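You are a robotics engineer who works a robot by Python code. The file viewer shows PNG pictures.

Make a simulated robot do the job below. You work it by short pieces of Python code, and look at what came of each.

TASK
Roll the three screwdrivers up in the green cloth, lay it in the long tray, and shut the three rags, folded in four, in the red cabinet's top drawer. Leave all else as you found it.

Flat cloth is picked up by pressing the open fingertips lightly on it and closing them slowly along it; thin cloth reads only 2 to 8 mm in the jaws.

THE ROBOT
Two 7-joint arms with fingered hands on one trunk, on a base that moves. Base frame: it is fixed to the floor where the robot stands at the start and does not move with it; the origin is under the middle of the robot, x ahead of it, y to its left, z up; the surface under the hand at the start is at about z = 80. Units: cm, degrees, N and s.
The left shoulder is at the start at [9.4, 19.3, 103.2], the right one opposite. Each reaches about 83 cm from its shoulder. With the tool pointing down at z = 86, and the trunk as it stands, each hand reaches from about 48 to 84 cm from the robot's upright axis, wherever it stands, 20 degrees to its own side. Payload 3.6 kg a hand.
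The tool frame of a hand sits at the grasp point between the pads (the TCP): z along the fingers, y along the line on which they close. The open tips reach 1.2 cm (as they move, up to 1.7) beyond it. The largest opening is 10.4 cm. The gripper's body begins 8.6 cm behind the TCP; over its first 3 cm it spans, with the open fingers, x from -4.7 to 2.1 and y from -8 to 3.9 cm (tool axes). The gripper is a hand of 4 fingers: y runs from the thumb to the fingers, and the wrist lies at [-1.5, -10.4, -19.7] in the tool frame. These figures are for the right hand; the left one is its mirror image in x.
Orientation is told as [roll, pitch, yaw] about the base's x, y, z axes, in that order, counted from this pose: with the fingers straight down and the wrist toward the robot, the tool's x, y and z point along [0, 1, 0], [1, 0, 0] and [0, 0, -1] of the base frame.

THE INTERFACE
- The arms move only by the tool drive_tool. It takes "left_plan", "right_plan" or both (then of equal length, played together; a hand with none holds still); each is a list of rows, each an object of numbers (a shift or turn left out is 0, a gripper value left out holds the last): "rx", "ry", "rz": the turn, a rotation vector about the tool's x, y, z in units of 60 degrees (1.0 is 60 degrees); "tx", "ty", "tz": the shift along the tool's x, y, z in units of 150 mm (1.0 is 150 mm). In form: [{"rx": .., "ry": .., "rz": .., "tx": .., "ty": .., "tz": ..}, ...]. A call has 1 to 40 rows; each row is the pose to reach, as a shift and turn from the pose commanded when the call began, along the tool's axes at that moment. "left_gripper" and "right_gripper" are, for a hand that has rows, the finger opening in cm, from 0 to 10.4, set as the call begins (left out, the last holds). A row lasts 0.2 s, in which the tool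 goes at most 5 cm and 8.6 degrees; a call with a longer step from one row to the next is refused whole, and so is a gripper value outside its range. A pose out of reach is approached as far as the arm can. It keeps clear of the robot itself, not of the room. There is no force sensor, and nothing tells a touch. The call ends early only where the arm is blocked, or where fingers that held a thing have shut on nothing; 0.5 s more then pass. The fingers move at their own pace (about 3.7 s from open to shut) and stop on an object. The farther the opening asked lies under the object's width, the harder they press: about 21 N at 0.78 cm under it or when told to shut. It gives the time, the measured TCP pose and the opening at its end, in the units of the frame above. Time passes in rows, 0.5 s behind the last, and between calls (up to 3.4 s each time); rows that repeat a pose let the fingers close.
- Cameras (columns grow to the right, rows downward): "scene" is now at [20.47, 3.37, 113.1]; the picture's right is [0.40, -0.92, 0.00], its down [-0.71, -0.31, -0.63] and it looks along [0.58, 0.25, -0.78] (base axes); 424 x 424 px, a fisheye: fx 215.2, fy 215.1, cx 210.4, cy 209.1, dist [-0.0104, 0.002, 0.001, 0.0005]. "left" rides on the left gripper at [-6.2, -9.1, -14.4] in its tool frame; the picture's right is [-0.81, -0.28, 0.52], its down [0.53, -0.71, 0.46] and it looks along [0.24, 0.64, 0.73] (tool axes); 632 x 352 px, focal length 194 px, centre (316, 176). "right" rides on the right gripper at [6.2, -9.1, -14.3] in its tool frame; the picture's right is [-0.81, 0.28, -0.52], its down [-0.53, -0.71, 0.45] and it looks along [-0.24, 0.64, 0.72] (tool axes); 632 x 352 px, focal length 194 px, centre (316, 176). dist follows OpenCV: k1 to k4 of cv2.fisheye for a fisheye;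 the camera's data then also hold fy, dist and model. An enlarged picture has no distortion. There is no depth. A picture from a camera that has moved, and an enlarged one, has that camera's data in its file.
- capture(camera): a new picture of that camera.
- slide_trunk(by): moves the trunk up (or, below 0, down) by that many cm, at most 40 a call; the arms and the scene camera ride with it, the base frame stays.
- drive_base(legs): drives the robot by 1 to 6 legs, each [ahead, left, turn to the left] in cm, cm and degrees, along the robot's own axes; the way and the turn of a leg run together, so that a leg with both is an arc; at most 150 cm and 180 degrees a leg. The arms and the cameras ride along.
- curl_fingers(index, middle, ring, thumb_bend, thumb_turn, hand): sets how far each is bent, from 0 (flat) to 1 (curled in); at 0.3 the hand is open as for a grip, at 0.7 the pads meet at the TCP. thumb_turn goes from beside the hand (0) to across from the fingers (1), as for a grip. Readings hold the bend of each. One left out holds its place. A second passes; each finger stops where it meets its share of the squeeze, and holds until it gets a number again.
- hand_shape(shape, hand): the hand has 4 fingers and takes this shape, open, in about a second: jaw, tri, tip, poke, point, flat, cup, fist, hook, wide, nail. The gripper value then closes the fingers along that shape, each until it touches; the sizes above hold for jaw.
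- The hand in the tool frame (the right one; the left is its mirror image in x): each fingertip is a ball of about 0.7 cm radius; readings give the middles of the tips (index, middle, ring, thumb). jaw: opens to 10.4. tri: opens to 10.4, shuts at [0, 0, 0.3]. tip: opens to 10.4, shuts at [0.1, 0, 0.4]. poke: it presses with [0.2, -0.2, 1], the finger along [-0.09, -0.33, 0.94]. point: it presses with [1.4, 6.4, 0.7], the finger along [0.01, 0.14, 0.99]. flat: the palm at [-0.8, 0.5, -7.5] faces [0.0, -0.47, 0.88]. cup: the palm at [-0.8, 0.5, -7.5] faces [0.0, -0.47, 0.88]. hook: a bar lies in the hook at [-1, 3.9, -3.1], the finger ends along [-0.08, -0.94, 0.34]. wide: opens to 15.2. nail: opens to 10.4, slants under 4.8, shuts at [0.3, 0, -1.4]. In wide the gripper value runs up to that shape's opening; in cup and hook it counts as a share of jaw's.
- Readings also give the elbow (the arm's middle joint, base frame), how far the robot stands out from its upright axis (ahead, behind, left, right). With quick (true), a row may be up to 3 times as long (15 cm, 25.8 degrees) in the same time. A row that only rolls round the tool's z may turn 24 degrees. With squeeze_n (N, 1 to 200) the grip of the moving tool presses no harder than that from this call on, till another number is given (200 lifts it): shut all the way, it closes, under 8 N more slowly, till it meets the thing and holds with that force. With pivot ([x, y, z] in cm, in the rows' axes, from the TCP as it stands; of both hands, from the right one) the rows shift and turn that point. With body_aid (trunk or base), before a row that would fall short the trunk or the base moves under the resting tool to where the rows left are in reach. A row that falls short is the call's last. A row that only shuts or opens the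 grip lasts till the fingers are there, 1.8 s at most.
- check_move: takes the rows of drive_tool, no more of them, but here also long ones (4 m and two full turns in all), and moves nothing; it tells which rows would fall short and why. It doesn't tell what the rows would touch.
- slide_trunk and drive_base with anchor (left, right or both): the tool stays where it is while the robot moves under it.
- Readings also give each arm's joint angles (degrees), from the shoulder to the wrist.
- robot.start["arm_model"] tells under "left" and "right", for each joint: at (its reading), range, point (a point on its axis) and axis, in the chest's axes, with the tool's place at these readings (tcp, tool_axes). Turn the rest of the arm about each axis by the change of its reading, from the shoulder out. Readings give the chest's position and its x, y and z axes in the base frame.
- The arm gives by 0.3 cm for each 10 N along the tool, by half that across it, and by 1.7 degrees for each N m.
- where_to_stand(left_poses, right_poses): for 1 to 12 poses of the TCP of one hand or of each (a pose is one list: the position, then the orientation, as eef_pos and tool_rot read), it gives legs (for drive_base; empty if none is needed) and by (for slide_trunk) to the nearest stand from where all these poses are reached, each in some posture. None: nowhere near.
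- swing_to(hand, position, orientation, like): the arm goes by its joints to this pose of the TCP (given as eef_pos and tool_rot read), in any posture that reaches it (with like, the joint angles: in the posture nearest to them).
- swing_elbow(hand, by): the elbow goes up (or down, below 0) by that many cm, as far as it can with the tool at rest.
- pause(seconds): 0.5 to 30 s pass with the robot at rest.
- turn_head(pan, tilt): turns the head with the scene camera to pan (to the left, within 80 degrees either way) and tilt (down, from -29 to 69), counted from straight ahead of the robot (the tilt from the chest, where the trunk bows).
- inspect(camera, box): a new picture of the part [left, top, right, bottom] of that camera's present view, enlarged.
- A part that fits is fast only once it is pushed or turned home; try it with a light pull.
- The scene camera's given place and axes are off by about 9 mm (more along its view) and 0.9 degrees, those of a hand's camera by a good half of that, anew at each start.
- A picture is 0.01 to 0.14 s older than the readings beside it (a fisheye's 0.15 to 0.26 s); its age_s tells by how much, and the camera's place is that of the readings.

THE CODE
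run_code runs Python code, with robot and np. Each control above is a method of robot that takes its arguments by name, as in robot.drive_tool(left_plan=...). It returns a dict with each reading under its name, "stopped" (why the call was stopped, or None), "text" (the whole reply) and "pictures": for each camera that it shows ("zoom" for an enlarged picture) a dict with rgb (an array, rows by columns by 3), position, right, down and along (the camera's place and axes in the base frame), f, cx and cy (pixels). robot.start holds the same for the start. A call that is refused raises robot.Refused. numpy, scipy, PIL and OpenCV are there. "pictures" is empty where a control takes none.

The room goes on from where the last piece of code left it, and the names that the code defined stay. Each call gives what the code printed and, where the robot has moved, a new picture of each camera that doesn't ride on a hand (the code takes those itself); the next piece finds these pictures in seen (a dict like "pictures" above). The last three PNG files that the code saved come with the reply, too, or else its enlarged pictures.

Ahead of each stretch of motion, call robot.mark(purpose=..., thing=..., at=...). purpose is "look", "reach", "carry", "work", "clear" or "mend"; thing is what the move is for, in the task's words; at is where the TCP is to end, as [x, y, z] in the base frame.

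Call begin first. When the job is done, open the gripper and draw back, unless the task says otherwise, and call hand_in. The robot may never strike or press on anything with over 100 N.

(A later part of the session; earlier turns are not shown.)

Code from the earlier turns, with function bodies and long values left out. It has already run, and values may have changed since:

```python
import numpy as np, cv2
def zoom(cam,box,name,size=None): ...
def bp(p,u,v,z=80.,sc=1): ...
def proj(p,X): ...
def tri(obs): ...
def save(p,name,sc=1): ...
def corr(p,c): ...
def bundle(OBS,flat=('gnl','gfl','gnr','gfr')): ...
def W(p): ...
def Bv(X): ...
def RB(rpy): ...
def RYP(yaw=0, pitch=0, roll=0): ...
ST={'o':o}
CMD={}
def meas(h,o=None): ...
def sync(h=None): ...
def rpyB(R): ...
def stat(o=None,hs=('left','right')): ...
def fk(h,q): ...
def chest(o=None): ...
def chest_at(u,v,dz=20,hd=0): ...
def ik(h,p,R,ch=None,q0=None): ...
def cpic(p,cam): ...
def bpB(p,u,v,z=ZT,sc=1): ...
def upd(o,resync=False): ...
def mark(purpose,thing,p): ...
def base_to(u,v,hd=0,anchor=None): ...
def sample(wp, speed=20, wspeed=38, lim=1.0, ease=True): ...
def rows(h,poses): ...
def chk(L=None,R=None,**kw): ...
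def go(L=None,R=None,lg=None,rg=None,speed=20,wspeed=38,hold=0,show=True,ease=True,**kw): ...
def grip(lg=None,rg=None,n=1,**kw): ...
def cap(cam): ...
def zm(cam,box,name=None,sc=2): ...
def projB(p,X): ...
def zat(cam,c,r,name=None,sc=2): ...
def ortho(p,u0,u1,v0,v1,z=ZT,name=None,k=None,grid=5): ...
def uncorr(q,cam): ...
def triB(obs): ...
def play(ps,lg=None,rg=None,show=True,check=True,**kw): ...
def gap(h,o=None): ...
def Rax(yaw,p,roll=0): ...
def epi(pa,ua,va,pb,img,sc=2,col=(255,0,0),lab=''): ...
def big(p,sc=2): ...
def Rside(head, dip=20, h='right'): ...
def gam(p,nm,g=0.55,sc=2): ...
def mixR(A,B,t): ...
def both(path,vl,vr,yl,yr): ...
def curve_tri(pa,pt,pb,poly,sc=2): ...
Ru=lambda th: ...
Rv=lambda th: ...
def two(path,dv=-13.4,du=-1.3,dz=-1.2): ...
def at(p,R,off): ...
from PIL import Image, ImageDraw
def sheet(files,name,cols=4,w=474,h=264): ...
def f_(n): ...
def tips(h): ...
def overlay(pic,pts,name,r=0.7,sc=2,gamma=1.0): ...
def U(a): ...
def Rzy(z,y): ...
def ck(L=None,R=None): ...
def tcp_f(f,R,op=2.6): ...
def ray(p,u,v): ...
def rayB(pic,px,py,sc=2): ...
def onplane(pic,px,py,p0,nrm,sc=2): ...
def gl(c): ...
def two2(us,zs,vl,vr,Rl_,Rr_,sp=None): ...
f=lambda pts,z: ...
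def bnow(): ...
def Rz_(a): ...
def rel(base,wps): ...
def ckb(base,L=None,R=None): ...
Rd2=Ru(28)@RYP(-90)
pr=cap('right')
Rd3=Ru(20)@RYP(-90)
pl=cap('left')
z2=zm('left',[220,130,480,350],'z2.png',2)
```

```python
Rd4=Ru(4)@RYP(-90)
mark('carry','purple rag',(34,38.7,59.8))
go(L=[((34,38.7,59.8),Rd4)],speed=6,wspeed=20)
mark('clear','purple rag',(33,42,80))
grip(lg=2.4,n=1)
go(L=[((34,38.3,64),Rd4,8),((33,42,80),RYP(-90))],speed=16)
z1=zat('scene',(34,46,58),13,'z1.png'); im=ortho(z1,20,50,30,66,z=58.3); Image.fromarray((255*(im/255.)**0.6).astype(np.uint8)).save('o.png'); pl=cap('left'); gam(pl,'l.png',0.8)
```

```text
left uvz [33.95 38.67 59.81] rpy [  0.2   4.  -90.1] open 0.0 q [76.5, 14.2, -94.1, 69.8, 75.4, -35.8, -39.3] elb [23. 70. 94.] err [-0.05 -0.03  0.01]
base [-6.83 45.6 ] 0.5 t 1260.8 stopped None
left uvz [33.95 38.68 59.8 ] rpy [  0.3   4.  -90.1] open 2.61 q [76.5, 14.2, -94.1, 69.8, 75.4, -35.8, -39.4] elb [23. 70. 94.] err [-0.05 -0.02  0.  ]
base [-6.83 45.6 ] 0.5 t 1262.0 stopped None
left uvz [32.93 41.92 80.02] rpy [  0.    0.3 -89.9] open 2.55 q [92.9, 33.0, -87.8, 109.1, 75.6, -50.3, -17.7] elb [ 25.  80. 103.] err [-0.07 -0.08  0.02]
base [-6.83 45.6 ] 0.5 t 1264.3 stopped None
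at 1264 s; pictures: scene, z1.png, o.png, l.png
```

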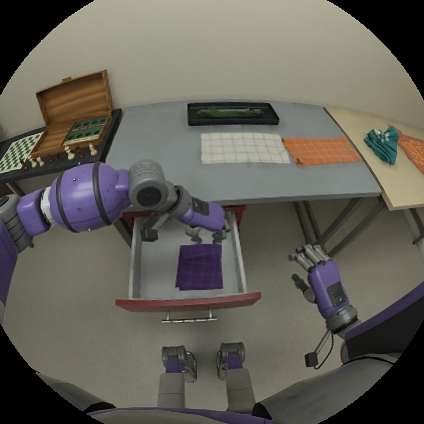

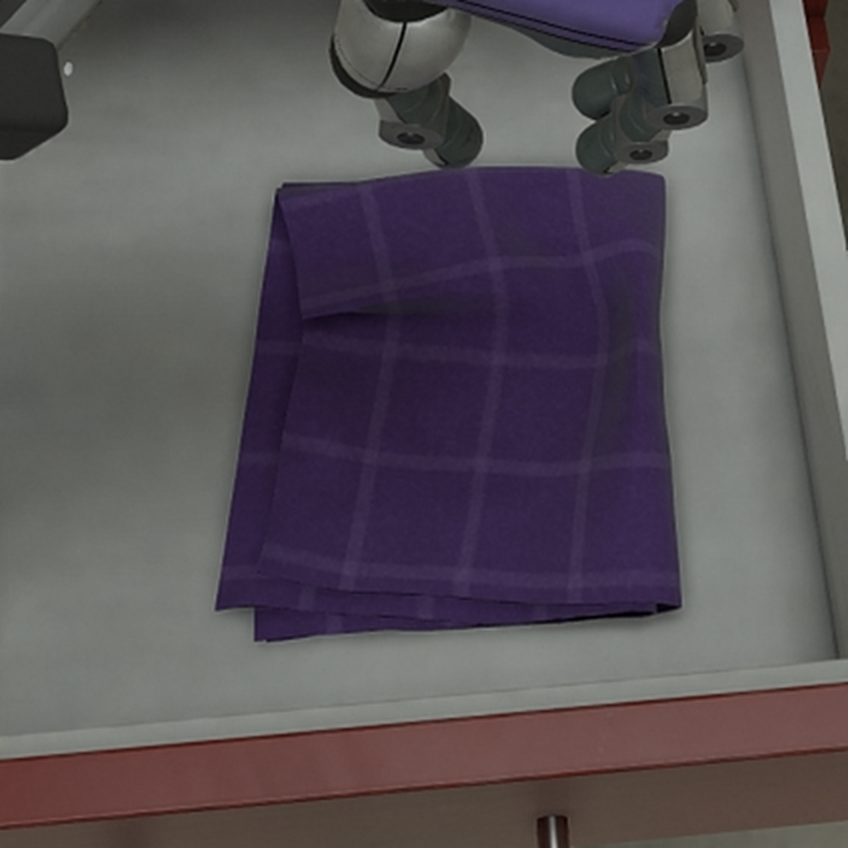

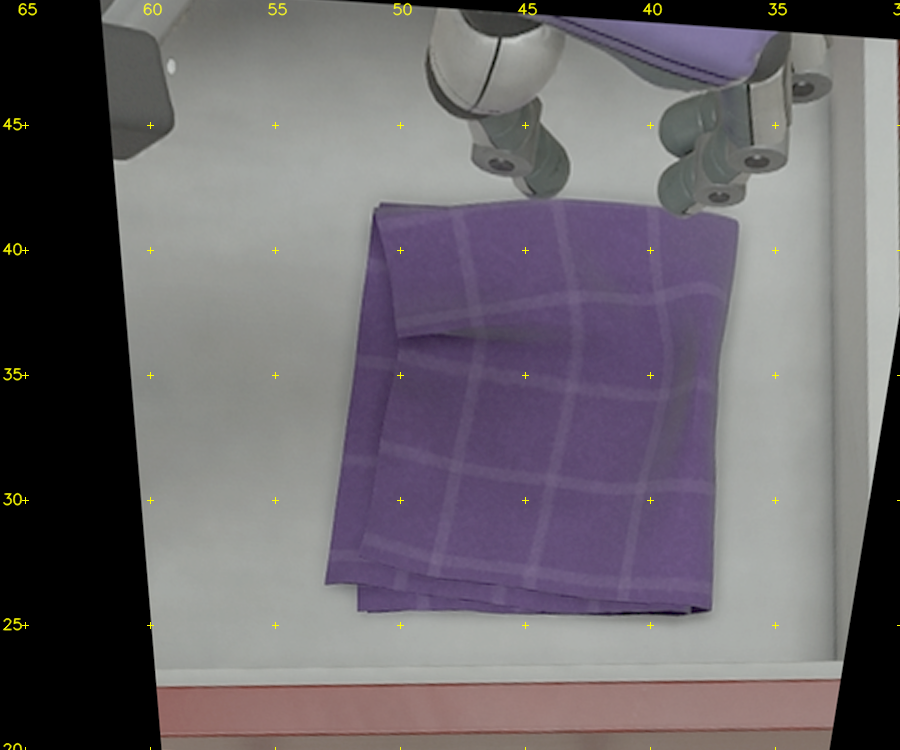

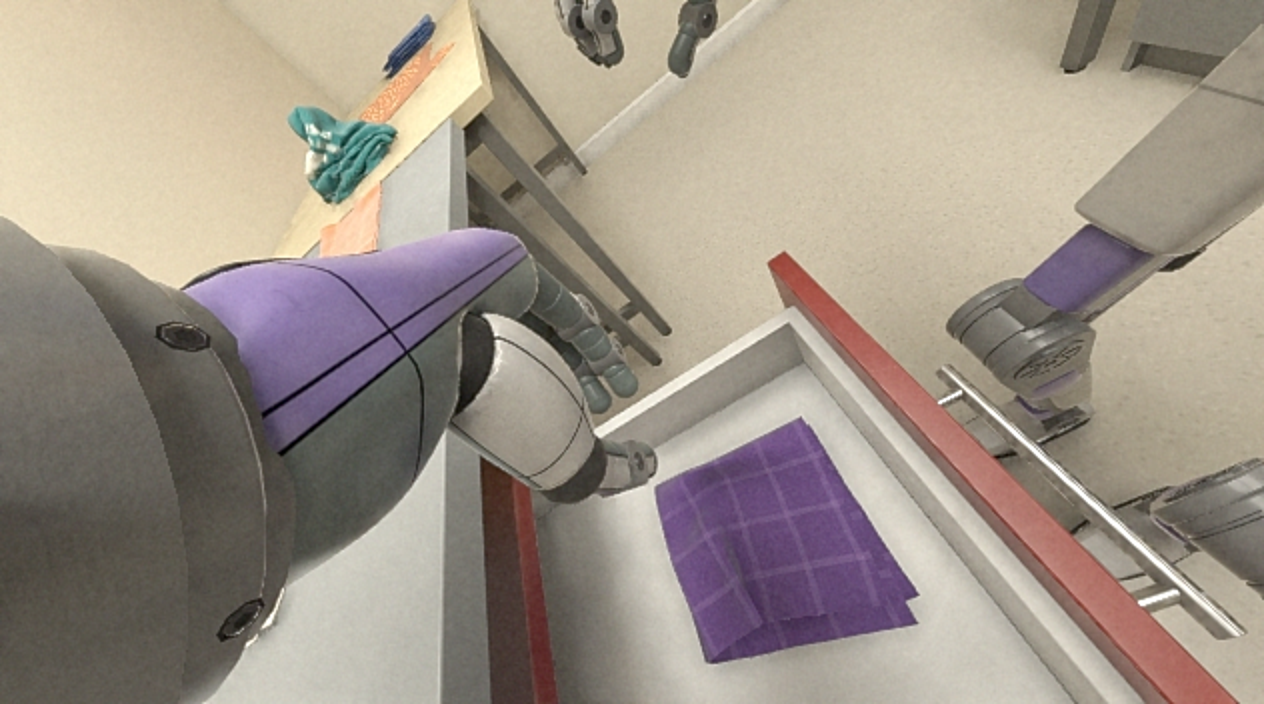

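```python
pr=cap('right'); z3=zm('right',[90,130,290,260],'z3.png',2); gam(z3,'z3.png',0.6)
print(bpB(pr,325,340,57.5,2).round(1), onplane(pr,325,340,(0,65.2,0),(0,1,0)).round(1))
print('floor corner',onplane(pl,804,360,(0,32.9,0),(0,1,0)).round(1),onplane(pl,804,360,(22.2,0,0),(1,0,0)).round(1))
print('rag corner',triB([(z1,217,609,2),(pl,914,624,2)]),triB([(z1,255,640,2),(pl,919,595,2)]))
print('pleat',triB([(z1,302,318,2),(pl,765,622,2)]))
ps=cap('scene'); save(ps,'s.png',2)
```

```text
[62.6 64.5 57.5] [63.7 65.2 56.9]
floor corner [22.7 32.9 58.8] [22.2 30.8 54.9]
rag corner (array([27.12, 53.04, 56.55]), [0.14, 0.14]) (array([25.82, 51.68, 57.4 ]), [0.1, 0.1])
pleat (array([35.81, 49.92, 60.15]), [0.01, 0.01])
at 1264 s; pictures: z3.png, s.png
```

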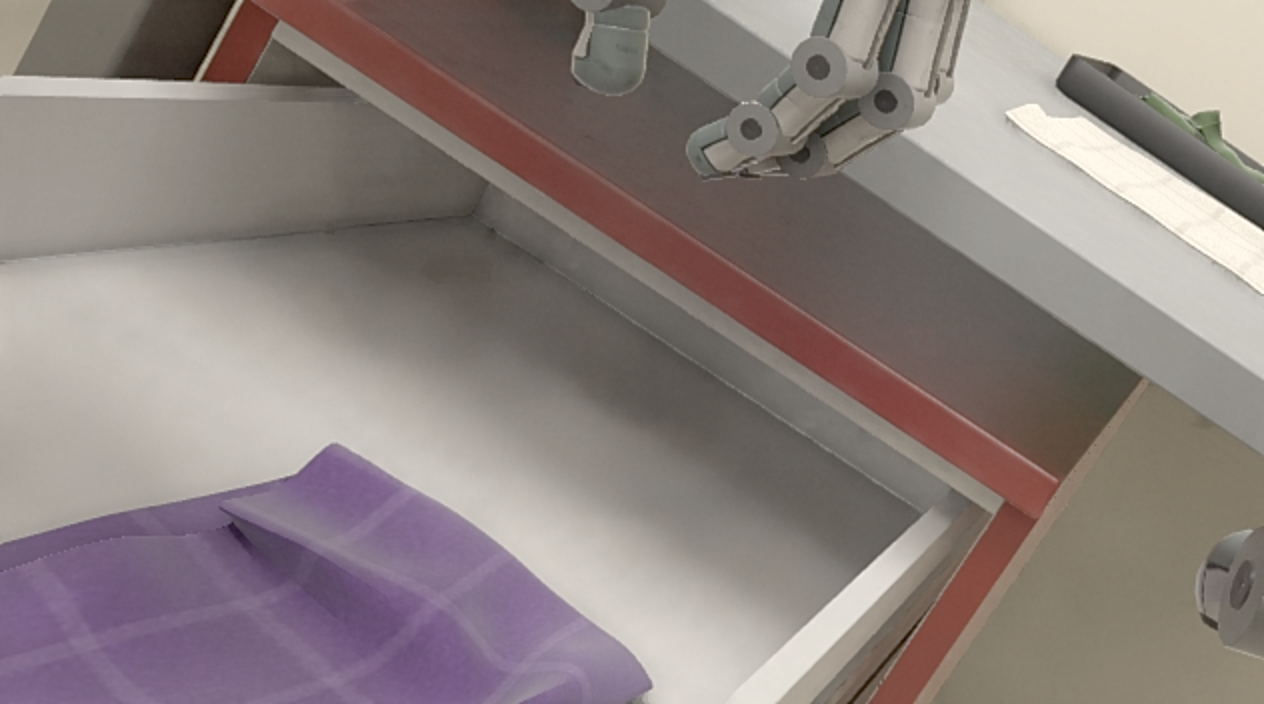

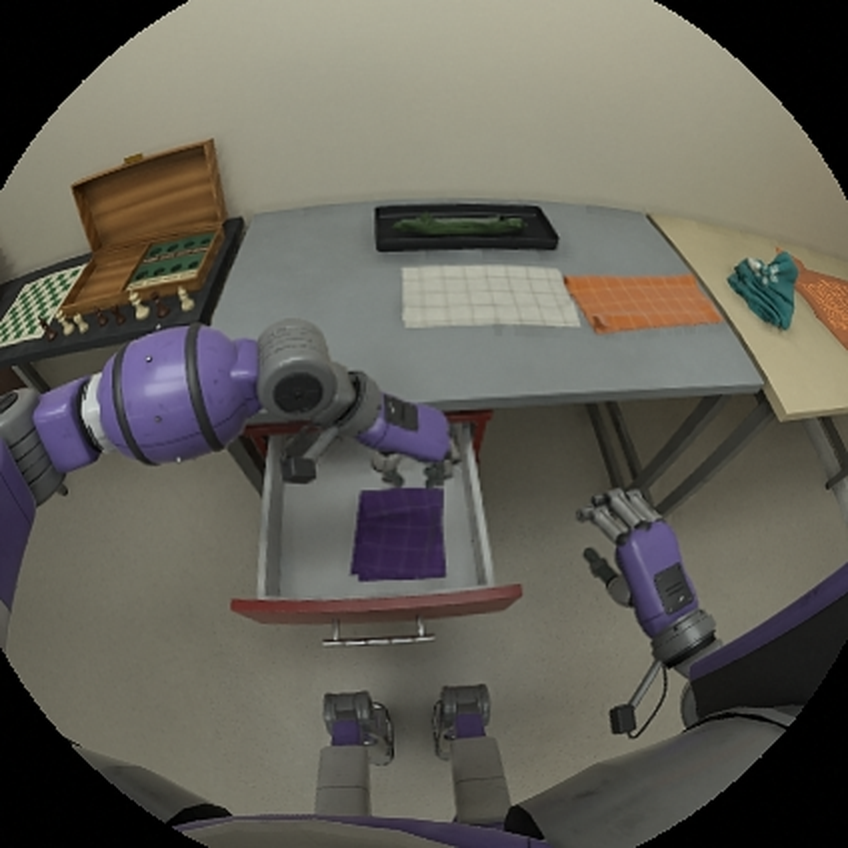

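```python
def Rpush(p): return Rv(p)@Ru(-1.0+p*0.08)@RYP(-90)
tp=np.array([[-0.6,4.2,0.42],[1.1,4.2,0.38],[2.8,4.3,0.05],[0,-4.3,0.28]])
for p_ in (-8,-16,-25): print(p_,(tp@Rpush(p_).T)[:,2].round(2))
def zpush(p,zc): d=(tp@Rpush(p).T)[:,2]; return zc-(d[0]+d[3])/2
ck(L=[((28.8,44.6,64),Rpush(-8)),((28.8,44.6,59),Rpush(-8)),((43.8,42.5,59),Rpush(-25))])
```

```text
-8 [-0.38 -0.1   0.46 -0.4 ]
-16 [-0.41  0.1   0.89 -0.43]
-25 [-0.43  0.32  1.34 -0.46]
13 rows: every row is in reach
at 1264 s; pictures: scene
```

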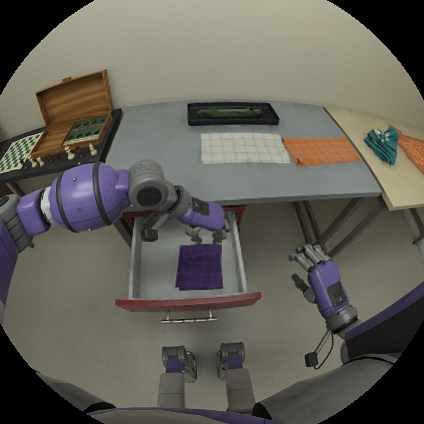

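```python
mark('reach','purple rag',(29,44.6,59))
go(L=[((30,44.4,68),Rpush(-8)),((29,44.6,61.5),Rpush(-8)),((29,44.6,59.1),Rpush(-8),5)],lg=7,speed=16)
print(tips('left').round(2),ST['o']['left_fingertips'])
z3=zm('right',[0,150,200,280],'z3.png',2); gam(z3,'z3.png',0.6); z2=zm('left',[220,130,480,350],'z2.png',2); gam(z2,'z2.png',0.7)
```

```text
left uvz [28.92 44.57 59.14] rpy [  8.   -1.5 -90. ] open 6.87 q [71.6, 30.8, -98.1, 89.6, 54.0, -22.9, -26.5] elb [19. 78. 94.] err [-0.08 -0.03  0.04]
base [-6.83 45.6 ] 0.5 t 1266.7 stopped None
[[28.44 40.46 58.8 ]
 [30.09 40.4  59.03]
 [31.59 40.36 59.6 ]
 [28.95 48.86 58.7 ]] [[-0.53, 4.1, 0.38], [1.13, 4.16, 0.38], [2.7, 4.22, 0.03], [-0.01, -4.3, 0.33]]
at 1267 s; pictures: scene, z3.png, z2.png
```

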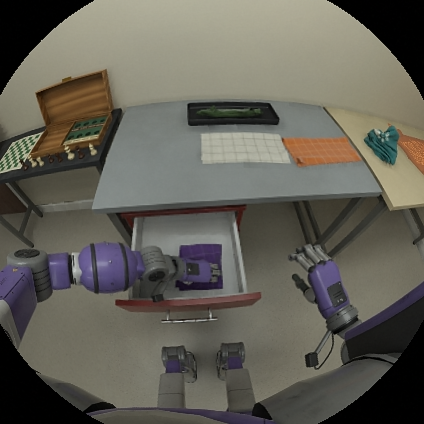

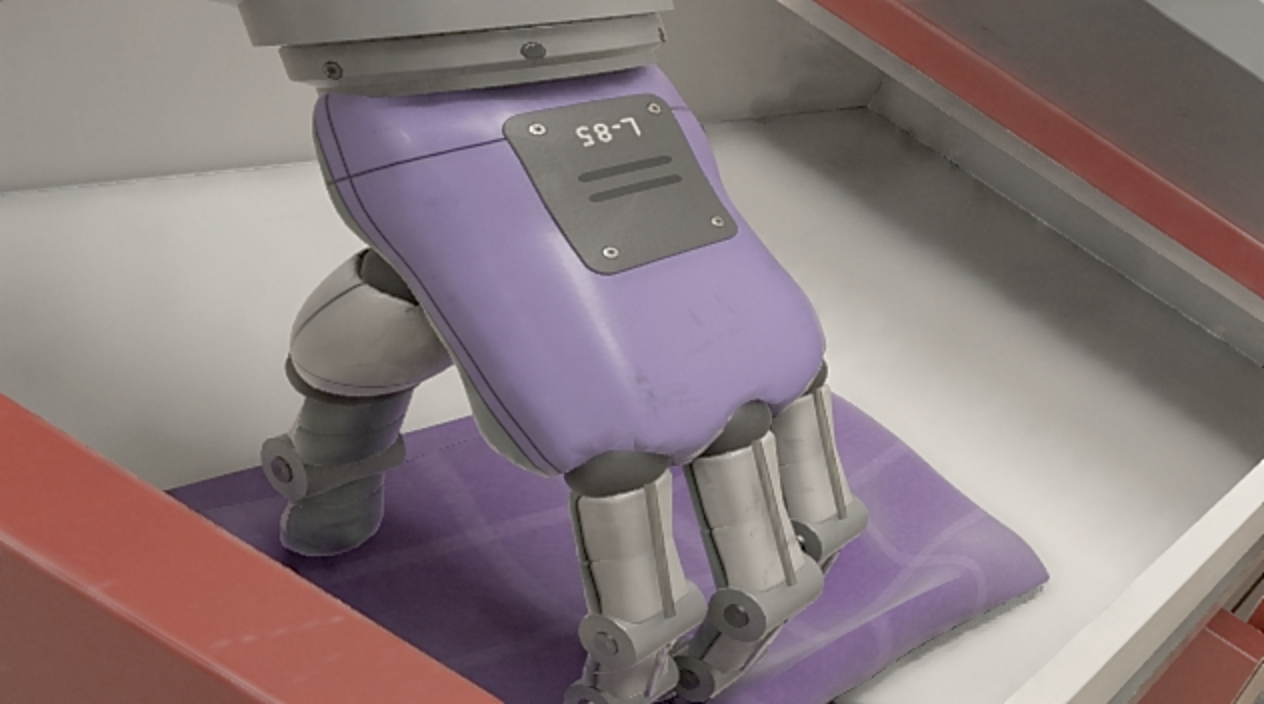

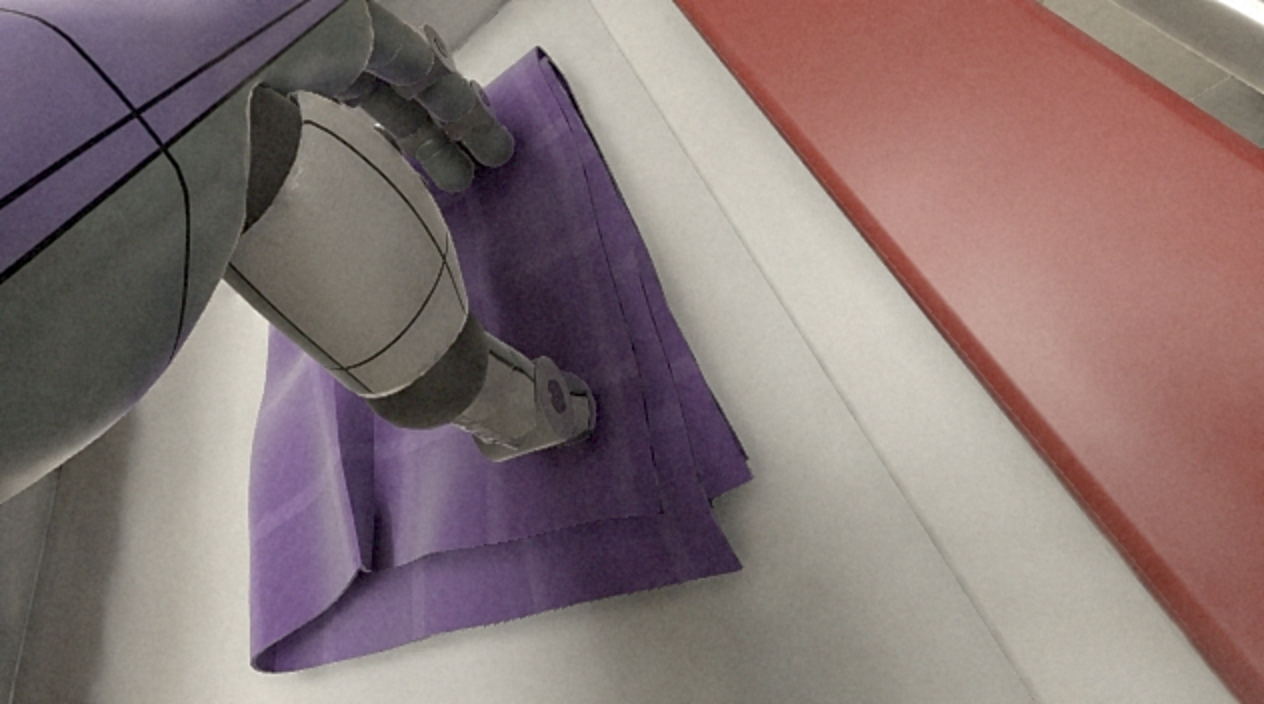

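```python
mark('carry','purple rag',(43.8,42.5,58.8))
go(L=[((29,44.6,58.75),Rpush(-8),4)])
e=meas('left')[0]-CMD['left'][0]; zc=58.75
if e[2]<0.12:
    zc=58.5; go(L=[((29,44.6,zc),Rpush(-8),4)]); e=meas('left')[0]-CMD['left'][0]
print(zc,e.round(2),tips('left').round(2))
if e[2]>=0.1:
    go(L=[((34,43.9,zc),Rpush(-14))],speed=5)
z3=zm('right',[0,150,200,280],'z3.png',2); gam(z3,'z3.png',0.6); z2=zm('left',[220,130,480,350],'z2.png',2); gam(z2,'z2.png',0.7)
```

```text
left uvz [28.92 44.58 58.76] rpy [  8.   -1.5 -90. ] open 6.87 q [71.5, 30.4, -98.4, 88.7, 54.5, -22.3, -27.0] elb [19. 78. 94.] err [-0.08 -0.02  0.01]
base [-6.83 45.6 ] 0.5 t 1267.4 stopped None
left uvz [28.93 44.5  58.53] rpy [  8.   -1.5 -90. ] open 6.87 q [71.4, 30.1, -98.5, 88.0, 54.7, -22.0, -27.3] elb [19. 78. 94.] err [-0.07 -0.1   0.03]
base [-6.83 45.6 ] 0.5 t 1268.1 stopped None
58.5 [-0.07 -0.1   0.03] [[28.45 40.39 58.19]
 [30.1  40.33 58.42]
 [31.6  40.29 58.99]
 [28.96 48.79 58.09]]
at 1268 s; pictures: scene, z3.png, z2.png
```

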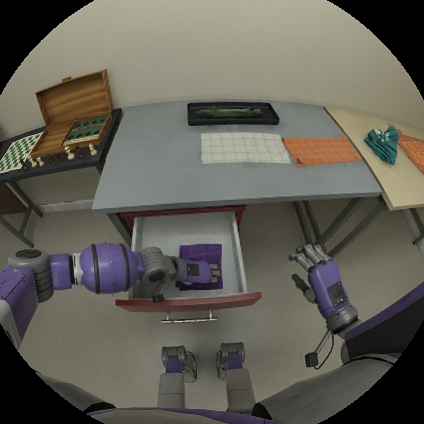

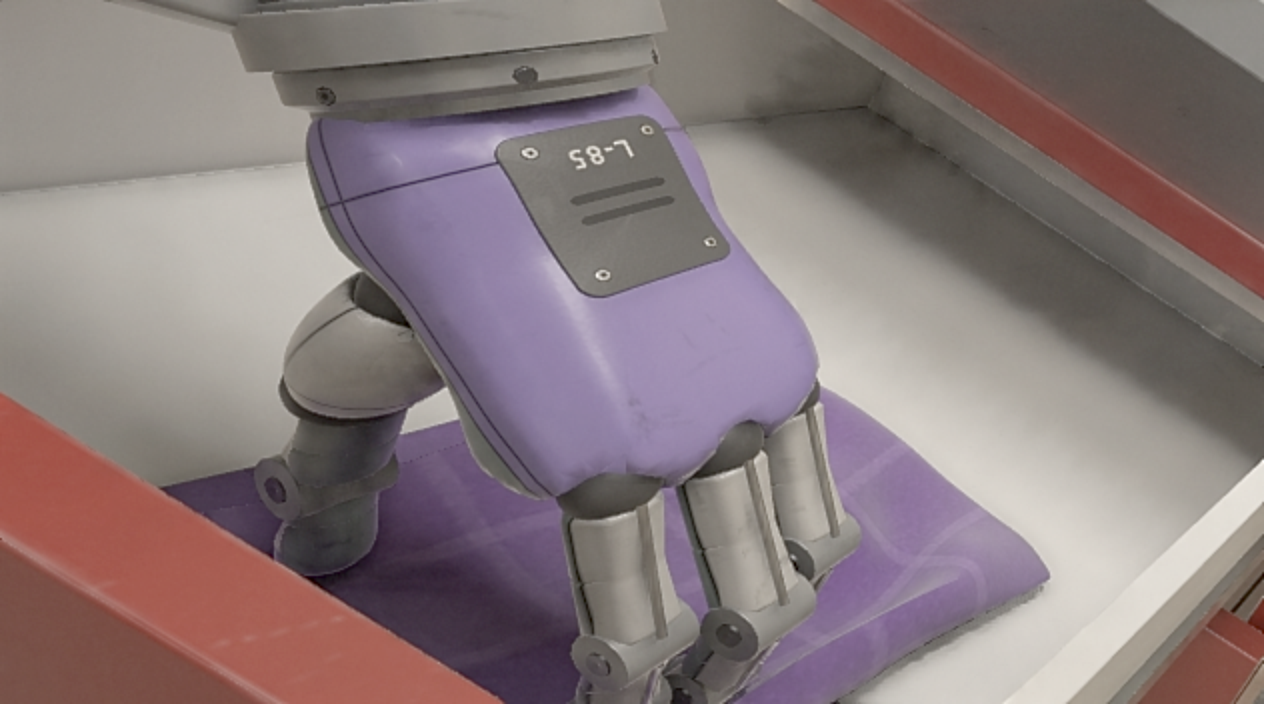

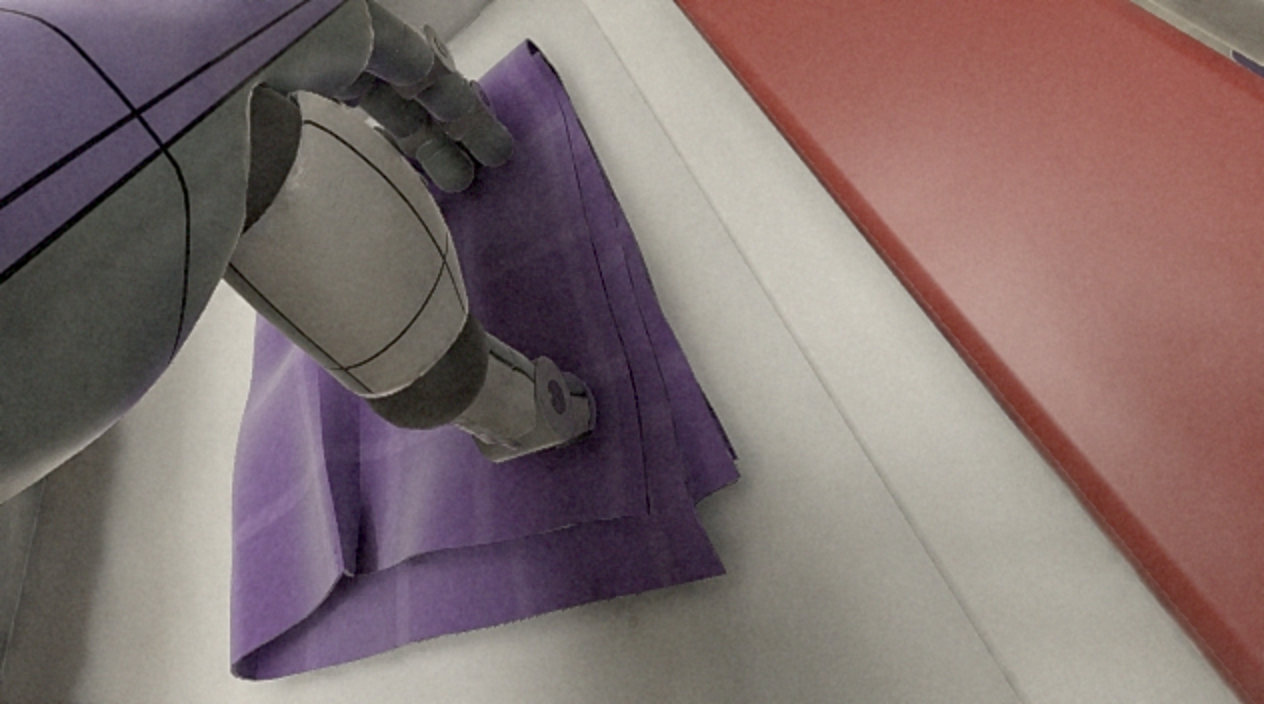

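```python
zc=58.15; go(L=[((29,44.6,zc),Rpush(-8),4)]); e=meas('left')[0]-CMD['left'][0]
print(zc,e.round(2),tips('left').round(2),ST['o']['left_fingertips'])
if e[2]>=0.1:
    go(L=[((34,43.9,zc),Rpush(-14))],speed=5)
z3=zm('right',[0,150,200,280],'z3.png',2); gam(z3,'z3.png',0.6); z2=zm('left',[220,130,480,350],'z2.png',2); gam(z2,'z2.png',0.7)
```

```text
left uvz [28.95 44.46 58.37] rpy [  8.   -1.4 -90. ] open 6.9 q [71.3, 29.8, -98.6, 87.6, 54.7, -21.9, -27.3] elb [19. 78. 94.] err [-0.05 -0.14  0.22]
base [-6.83 45.6 ] 0.5 t 1268.8 stopped None
58.15 [-0.05 -0.14  0.22] [[28.47 40.35 58.02]
 [30.12 40.3  58.25]
 [31.62 40.25 58.82]
 [29.05 48.86 57.96]] [[-0.53, 4.1, 0.38], [1.13, 4.16, 0.38], [2.7, 4.22, 0.03], [0.06, -4.41, 0.31]]
left uvz [34.03 43.84 58.42] rpy [ 14.1  -2.  -90.2] open 5.92 q [73.9, 26.6, -99.0, 80.7, 56.8, -17.7, -31.9] elb [20. 76. 94.] err [ 0.03 -0.06  0.27]
base [-6.83 45.6 ] 0.5 t 1270.6 stopped None
at 1271 s; pictures: scene, z3.png, z2.png
```

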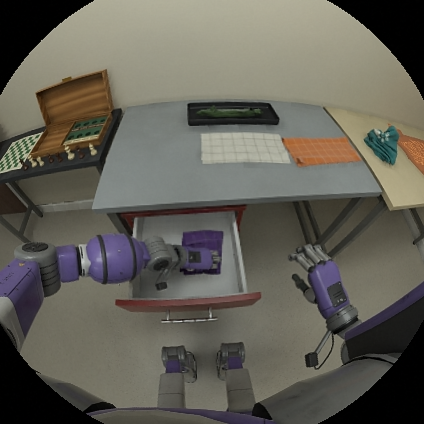

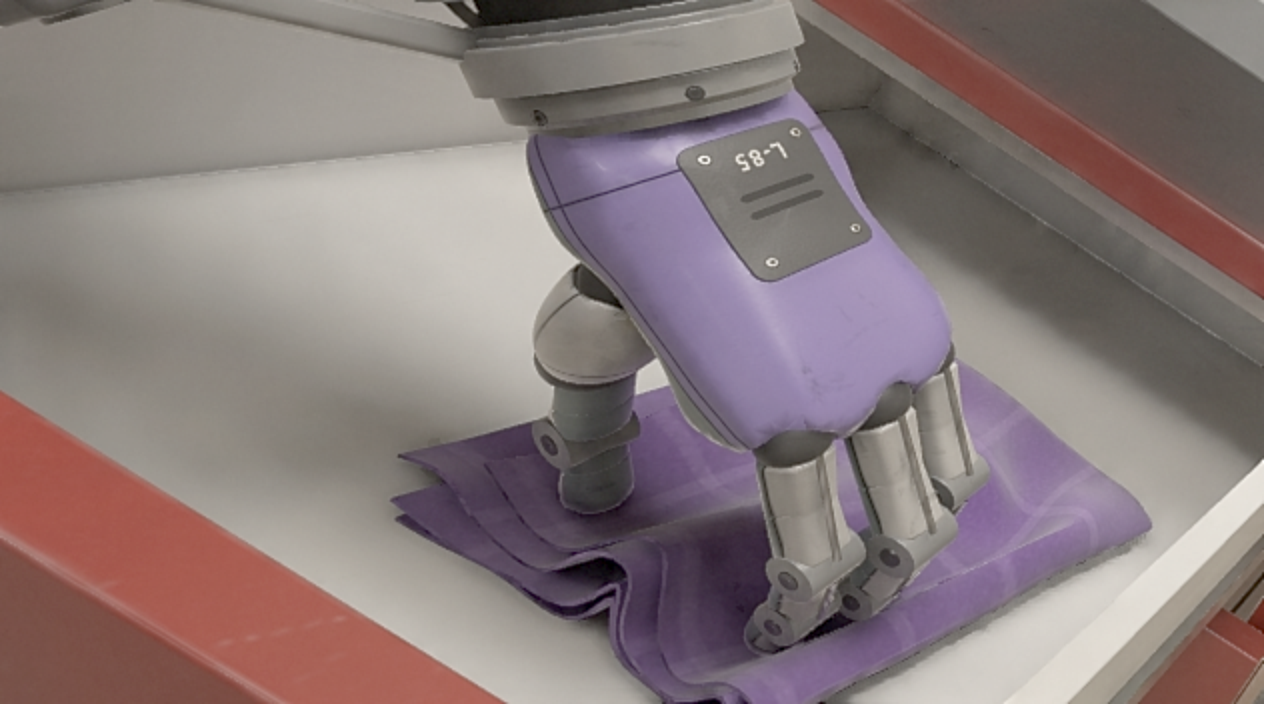

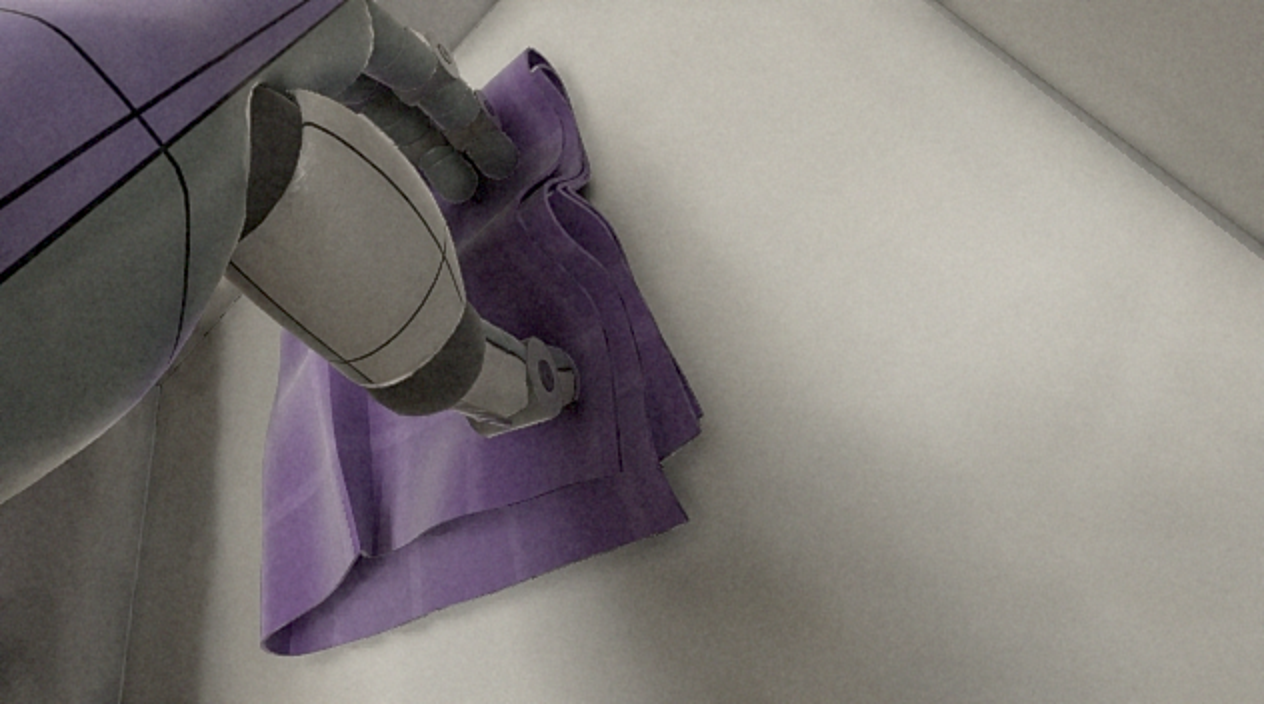

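```python
go(L=[((39,43.2,58.33),Rpush(-21)),((44,42.6,58.33),Rpush(-27))],lg=7.3,speed=5)
print(ST['o']['left_fingertips'])
z3=zm('right',[60,130,260,260],'z3.png',2); gam(z3,'z3.png',0.6); z2=zm('left',[220,130,480,350],'z2.png',2); gam(z2,'z2.png',0.7)
```

```text
left uvz [44.04 42.59 58.44] rpy [ 27.3  -2.7 -91.4] open 4.84 q [83.0, 16.1, -111.9, 61.8, 68.6, -0.9, -40.0] elb [24. 71. 96.] err [ 0.04 -0.01  0.11]
base [-6.83 45.6 ] 0.5 t 1273.5 stopped None
[[-0.61, 3.21, 0.36], [1.12, 3.01, 0.4], [2.73, 2.65, -0.09], [0.14, -3.16, 0.36]]
at 1273 s; pictures: scene, z3.png, z2.png
```

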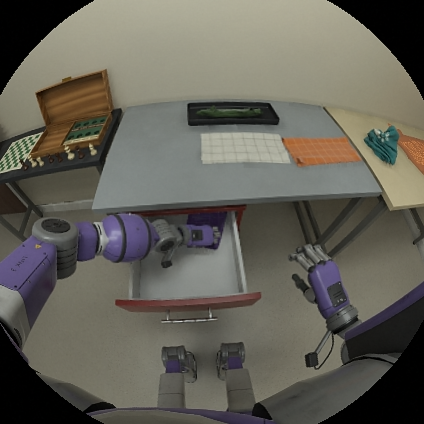

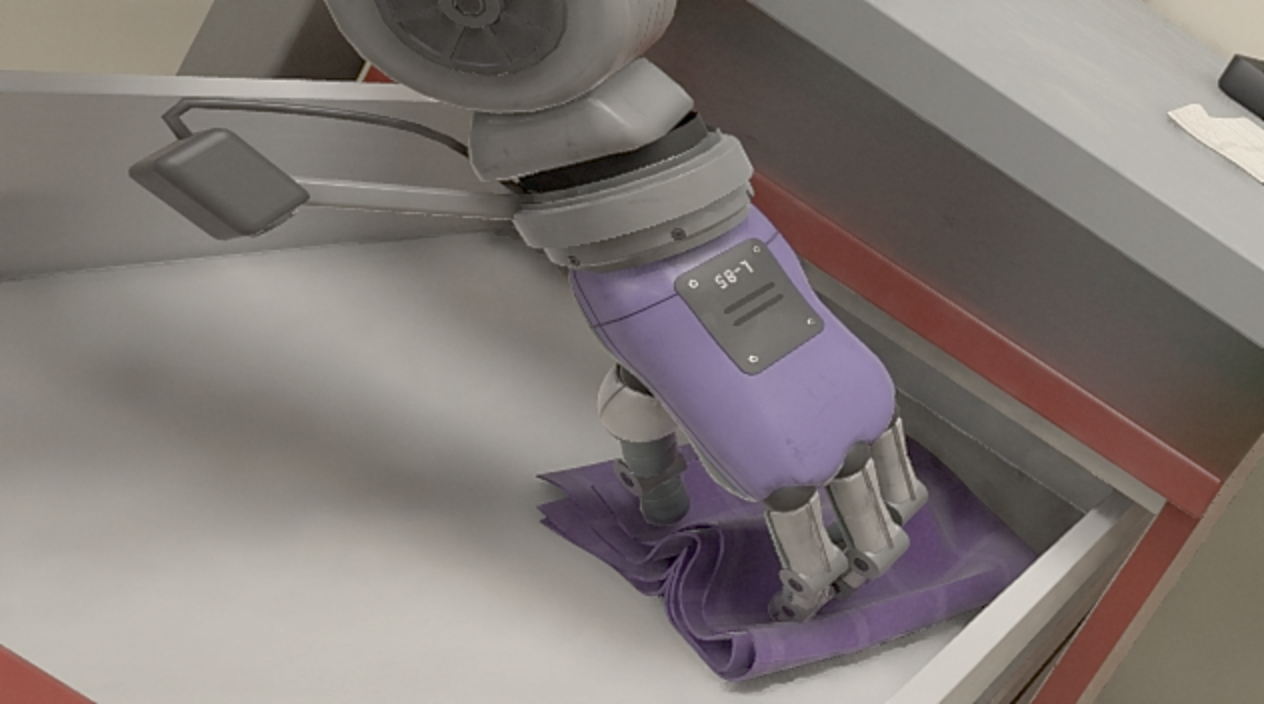

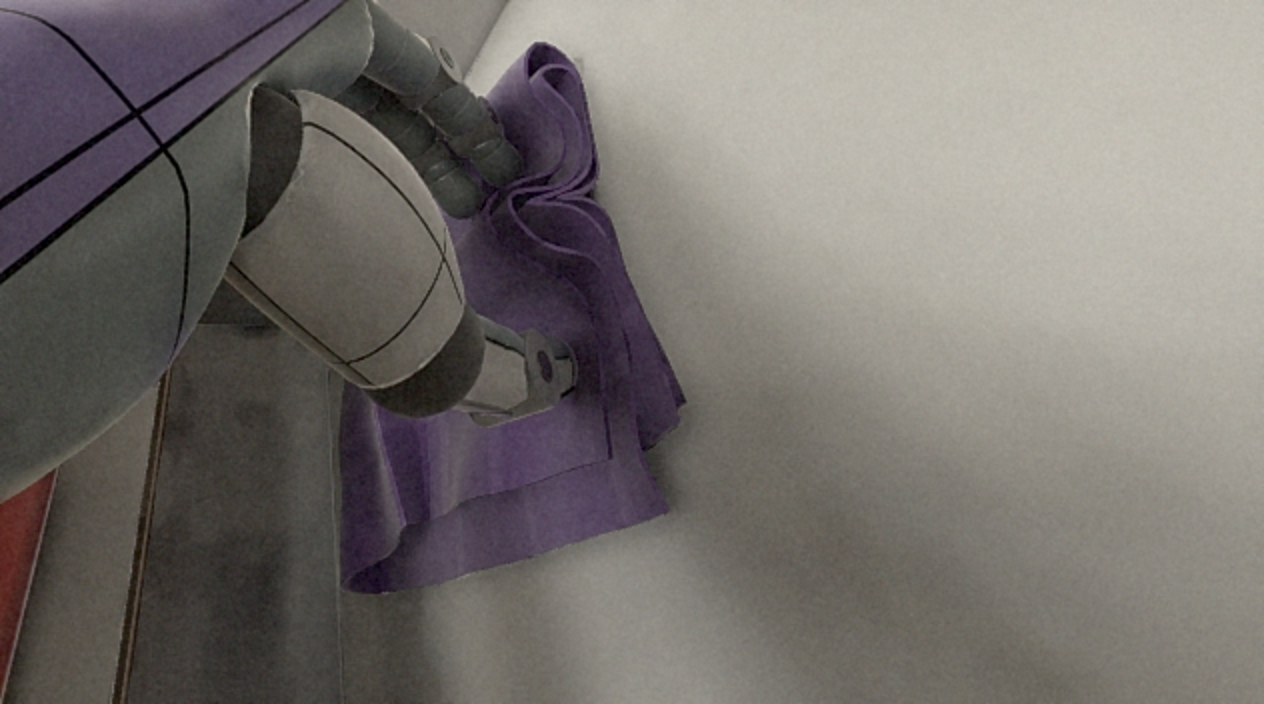

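```python
mark('mend','purple rag',(44,42.6,58.5))
go(L=[((44,42.6,58.48),Rpush(-27),3)],lg=8.0,hold=3)
print(ST['o']['left_fingertips'])
z3=zm('right',[60,130,260,260],'z3.png',2); gam(z3,'z3.png',0.6); z2=zm('left',[220,130,480,350],'z2.png',2); gam(z2,'z2.png',0.7)
```

```text
left uvz [44.01 42.56 58.51] rpy [ 27.3  -2.7 -91.5] open 6.41 q [82.8, 16.3, -111.3, 62.1, 68.3, -1.4, -40.1] elb [24. 71. 96.] err [ 0.01 -0.04  0.03]
base [-6.83 45.6 ] 0.5 t 1275.6 stopped None
[[-0.64, 4.0, 0.38], [1.07, 3.76, 0.35], [2.78, 3.38, 0.0], [0.14, -3.63, 0.33]]
at 1276 s; pictures: scene, z3.png, z2.png
```

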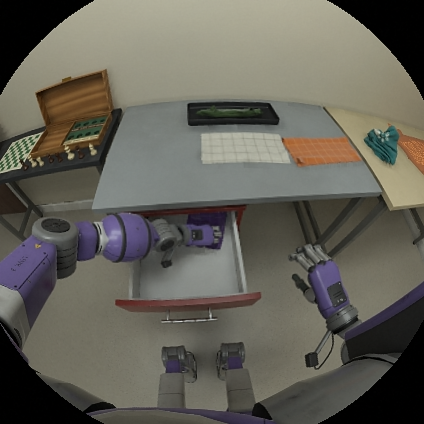

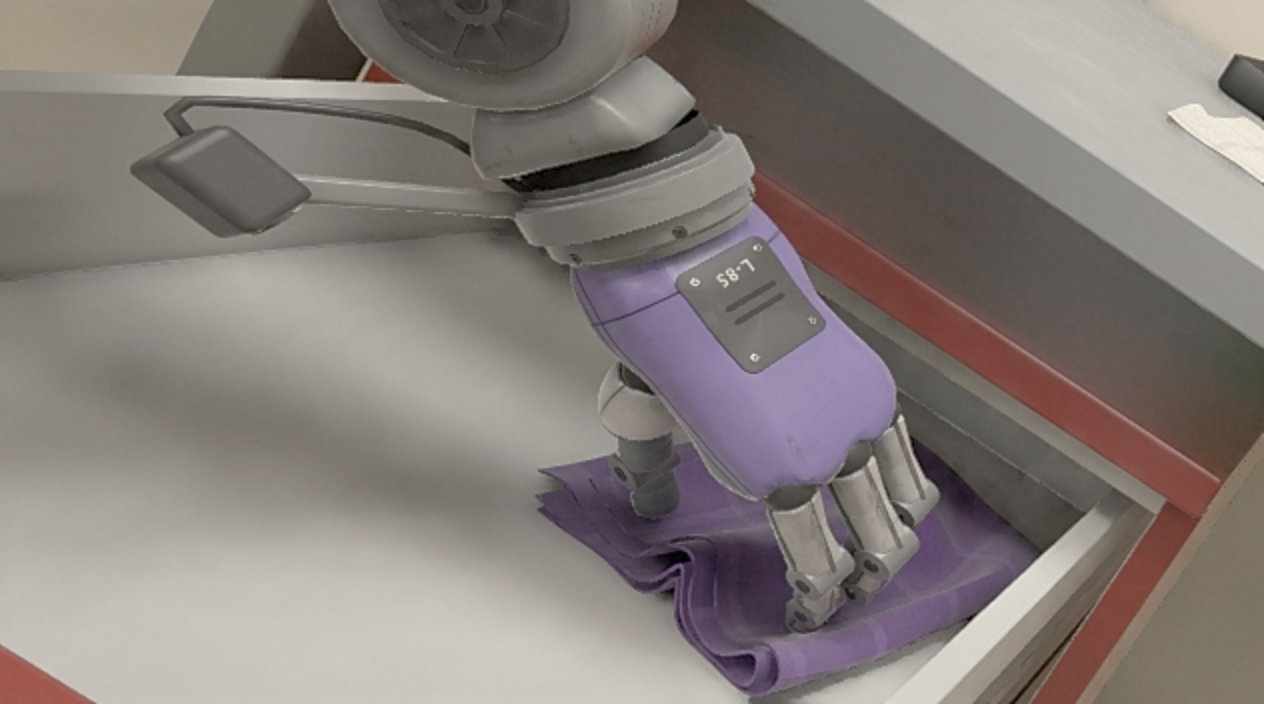

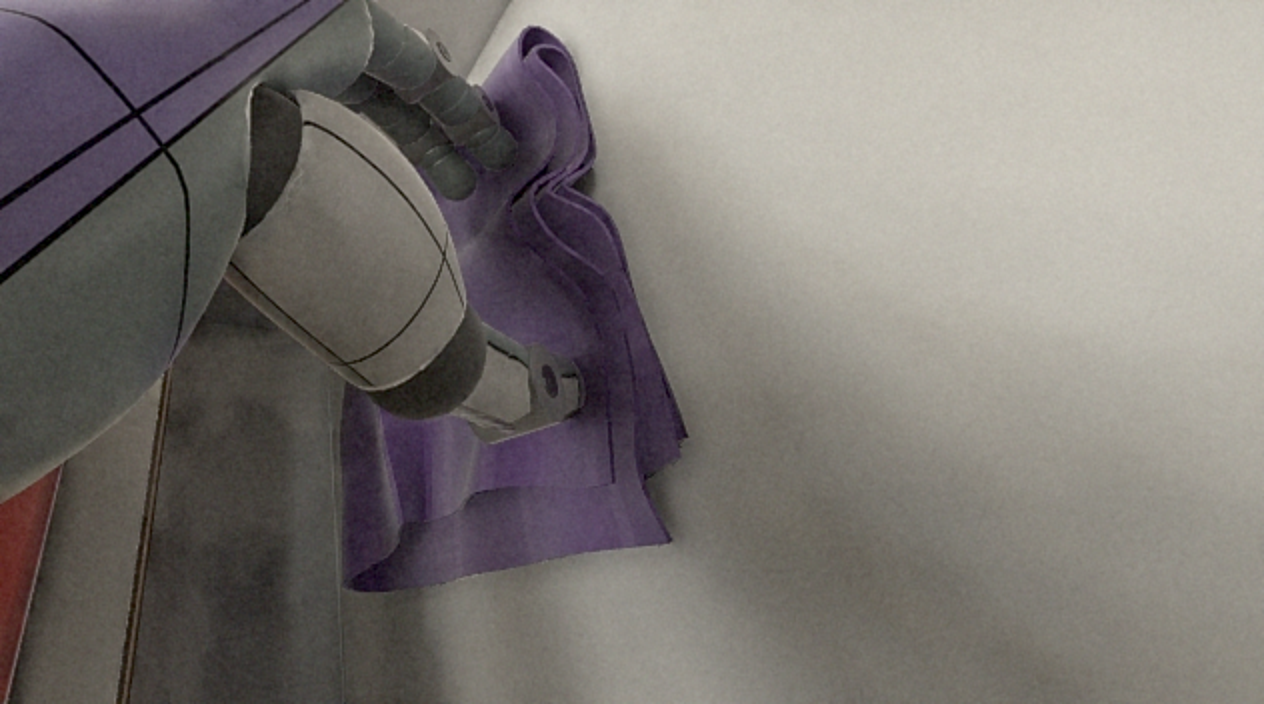

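```python
grip(lg=9.3,n=4)
print(ST['o']['left_opening'])
mark('clear','purple rag',(33,40,84))
go(L=[((43,42.6,62),Rpush(-27),6),((35,42,70),Rpush(-20)),((33,40,84),Rpush(-5))],speed=16)
z3=zm('right',[60,130,260,260],'z3.png',2); gam(z3,'z3.png',0.6); pl=cap('left'); gam(pl,'l.png',0.7); z1=zat('scene',(46,44,58),13,'z1.png'); gam(z1,'z1.png',0.6)
```

```text
left uvz [44.02 42.54 58.53] rpy [ 27.3  -2.6 -91.5] open 9.37 q [82.7, 16.3, -111.1, 62.1, 68.1, -1.6, -40.2] elb [24. 71. 96.] err [ 0.02 -0.06  0.05]
base [-6.83 45.6 ] 0.5 t 1277.3 stopped None
9.37
left uvz [32.98 39.91 84.01] rpy [  5.1  -1.4 -90.2] open 9.25 q [87.3, 30.9, -76.3, 114.8, 67.4, -59.2, -14.0] elb [ 25.  78. 101.] err [-0.02 -0.09  0.01]
base [-6.83 45.6 ] 0.5 t 1281.0 stopped None
at 1281 s; pictures: scene, z3.png, l.png, z1.png
```

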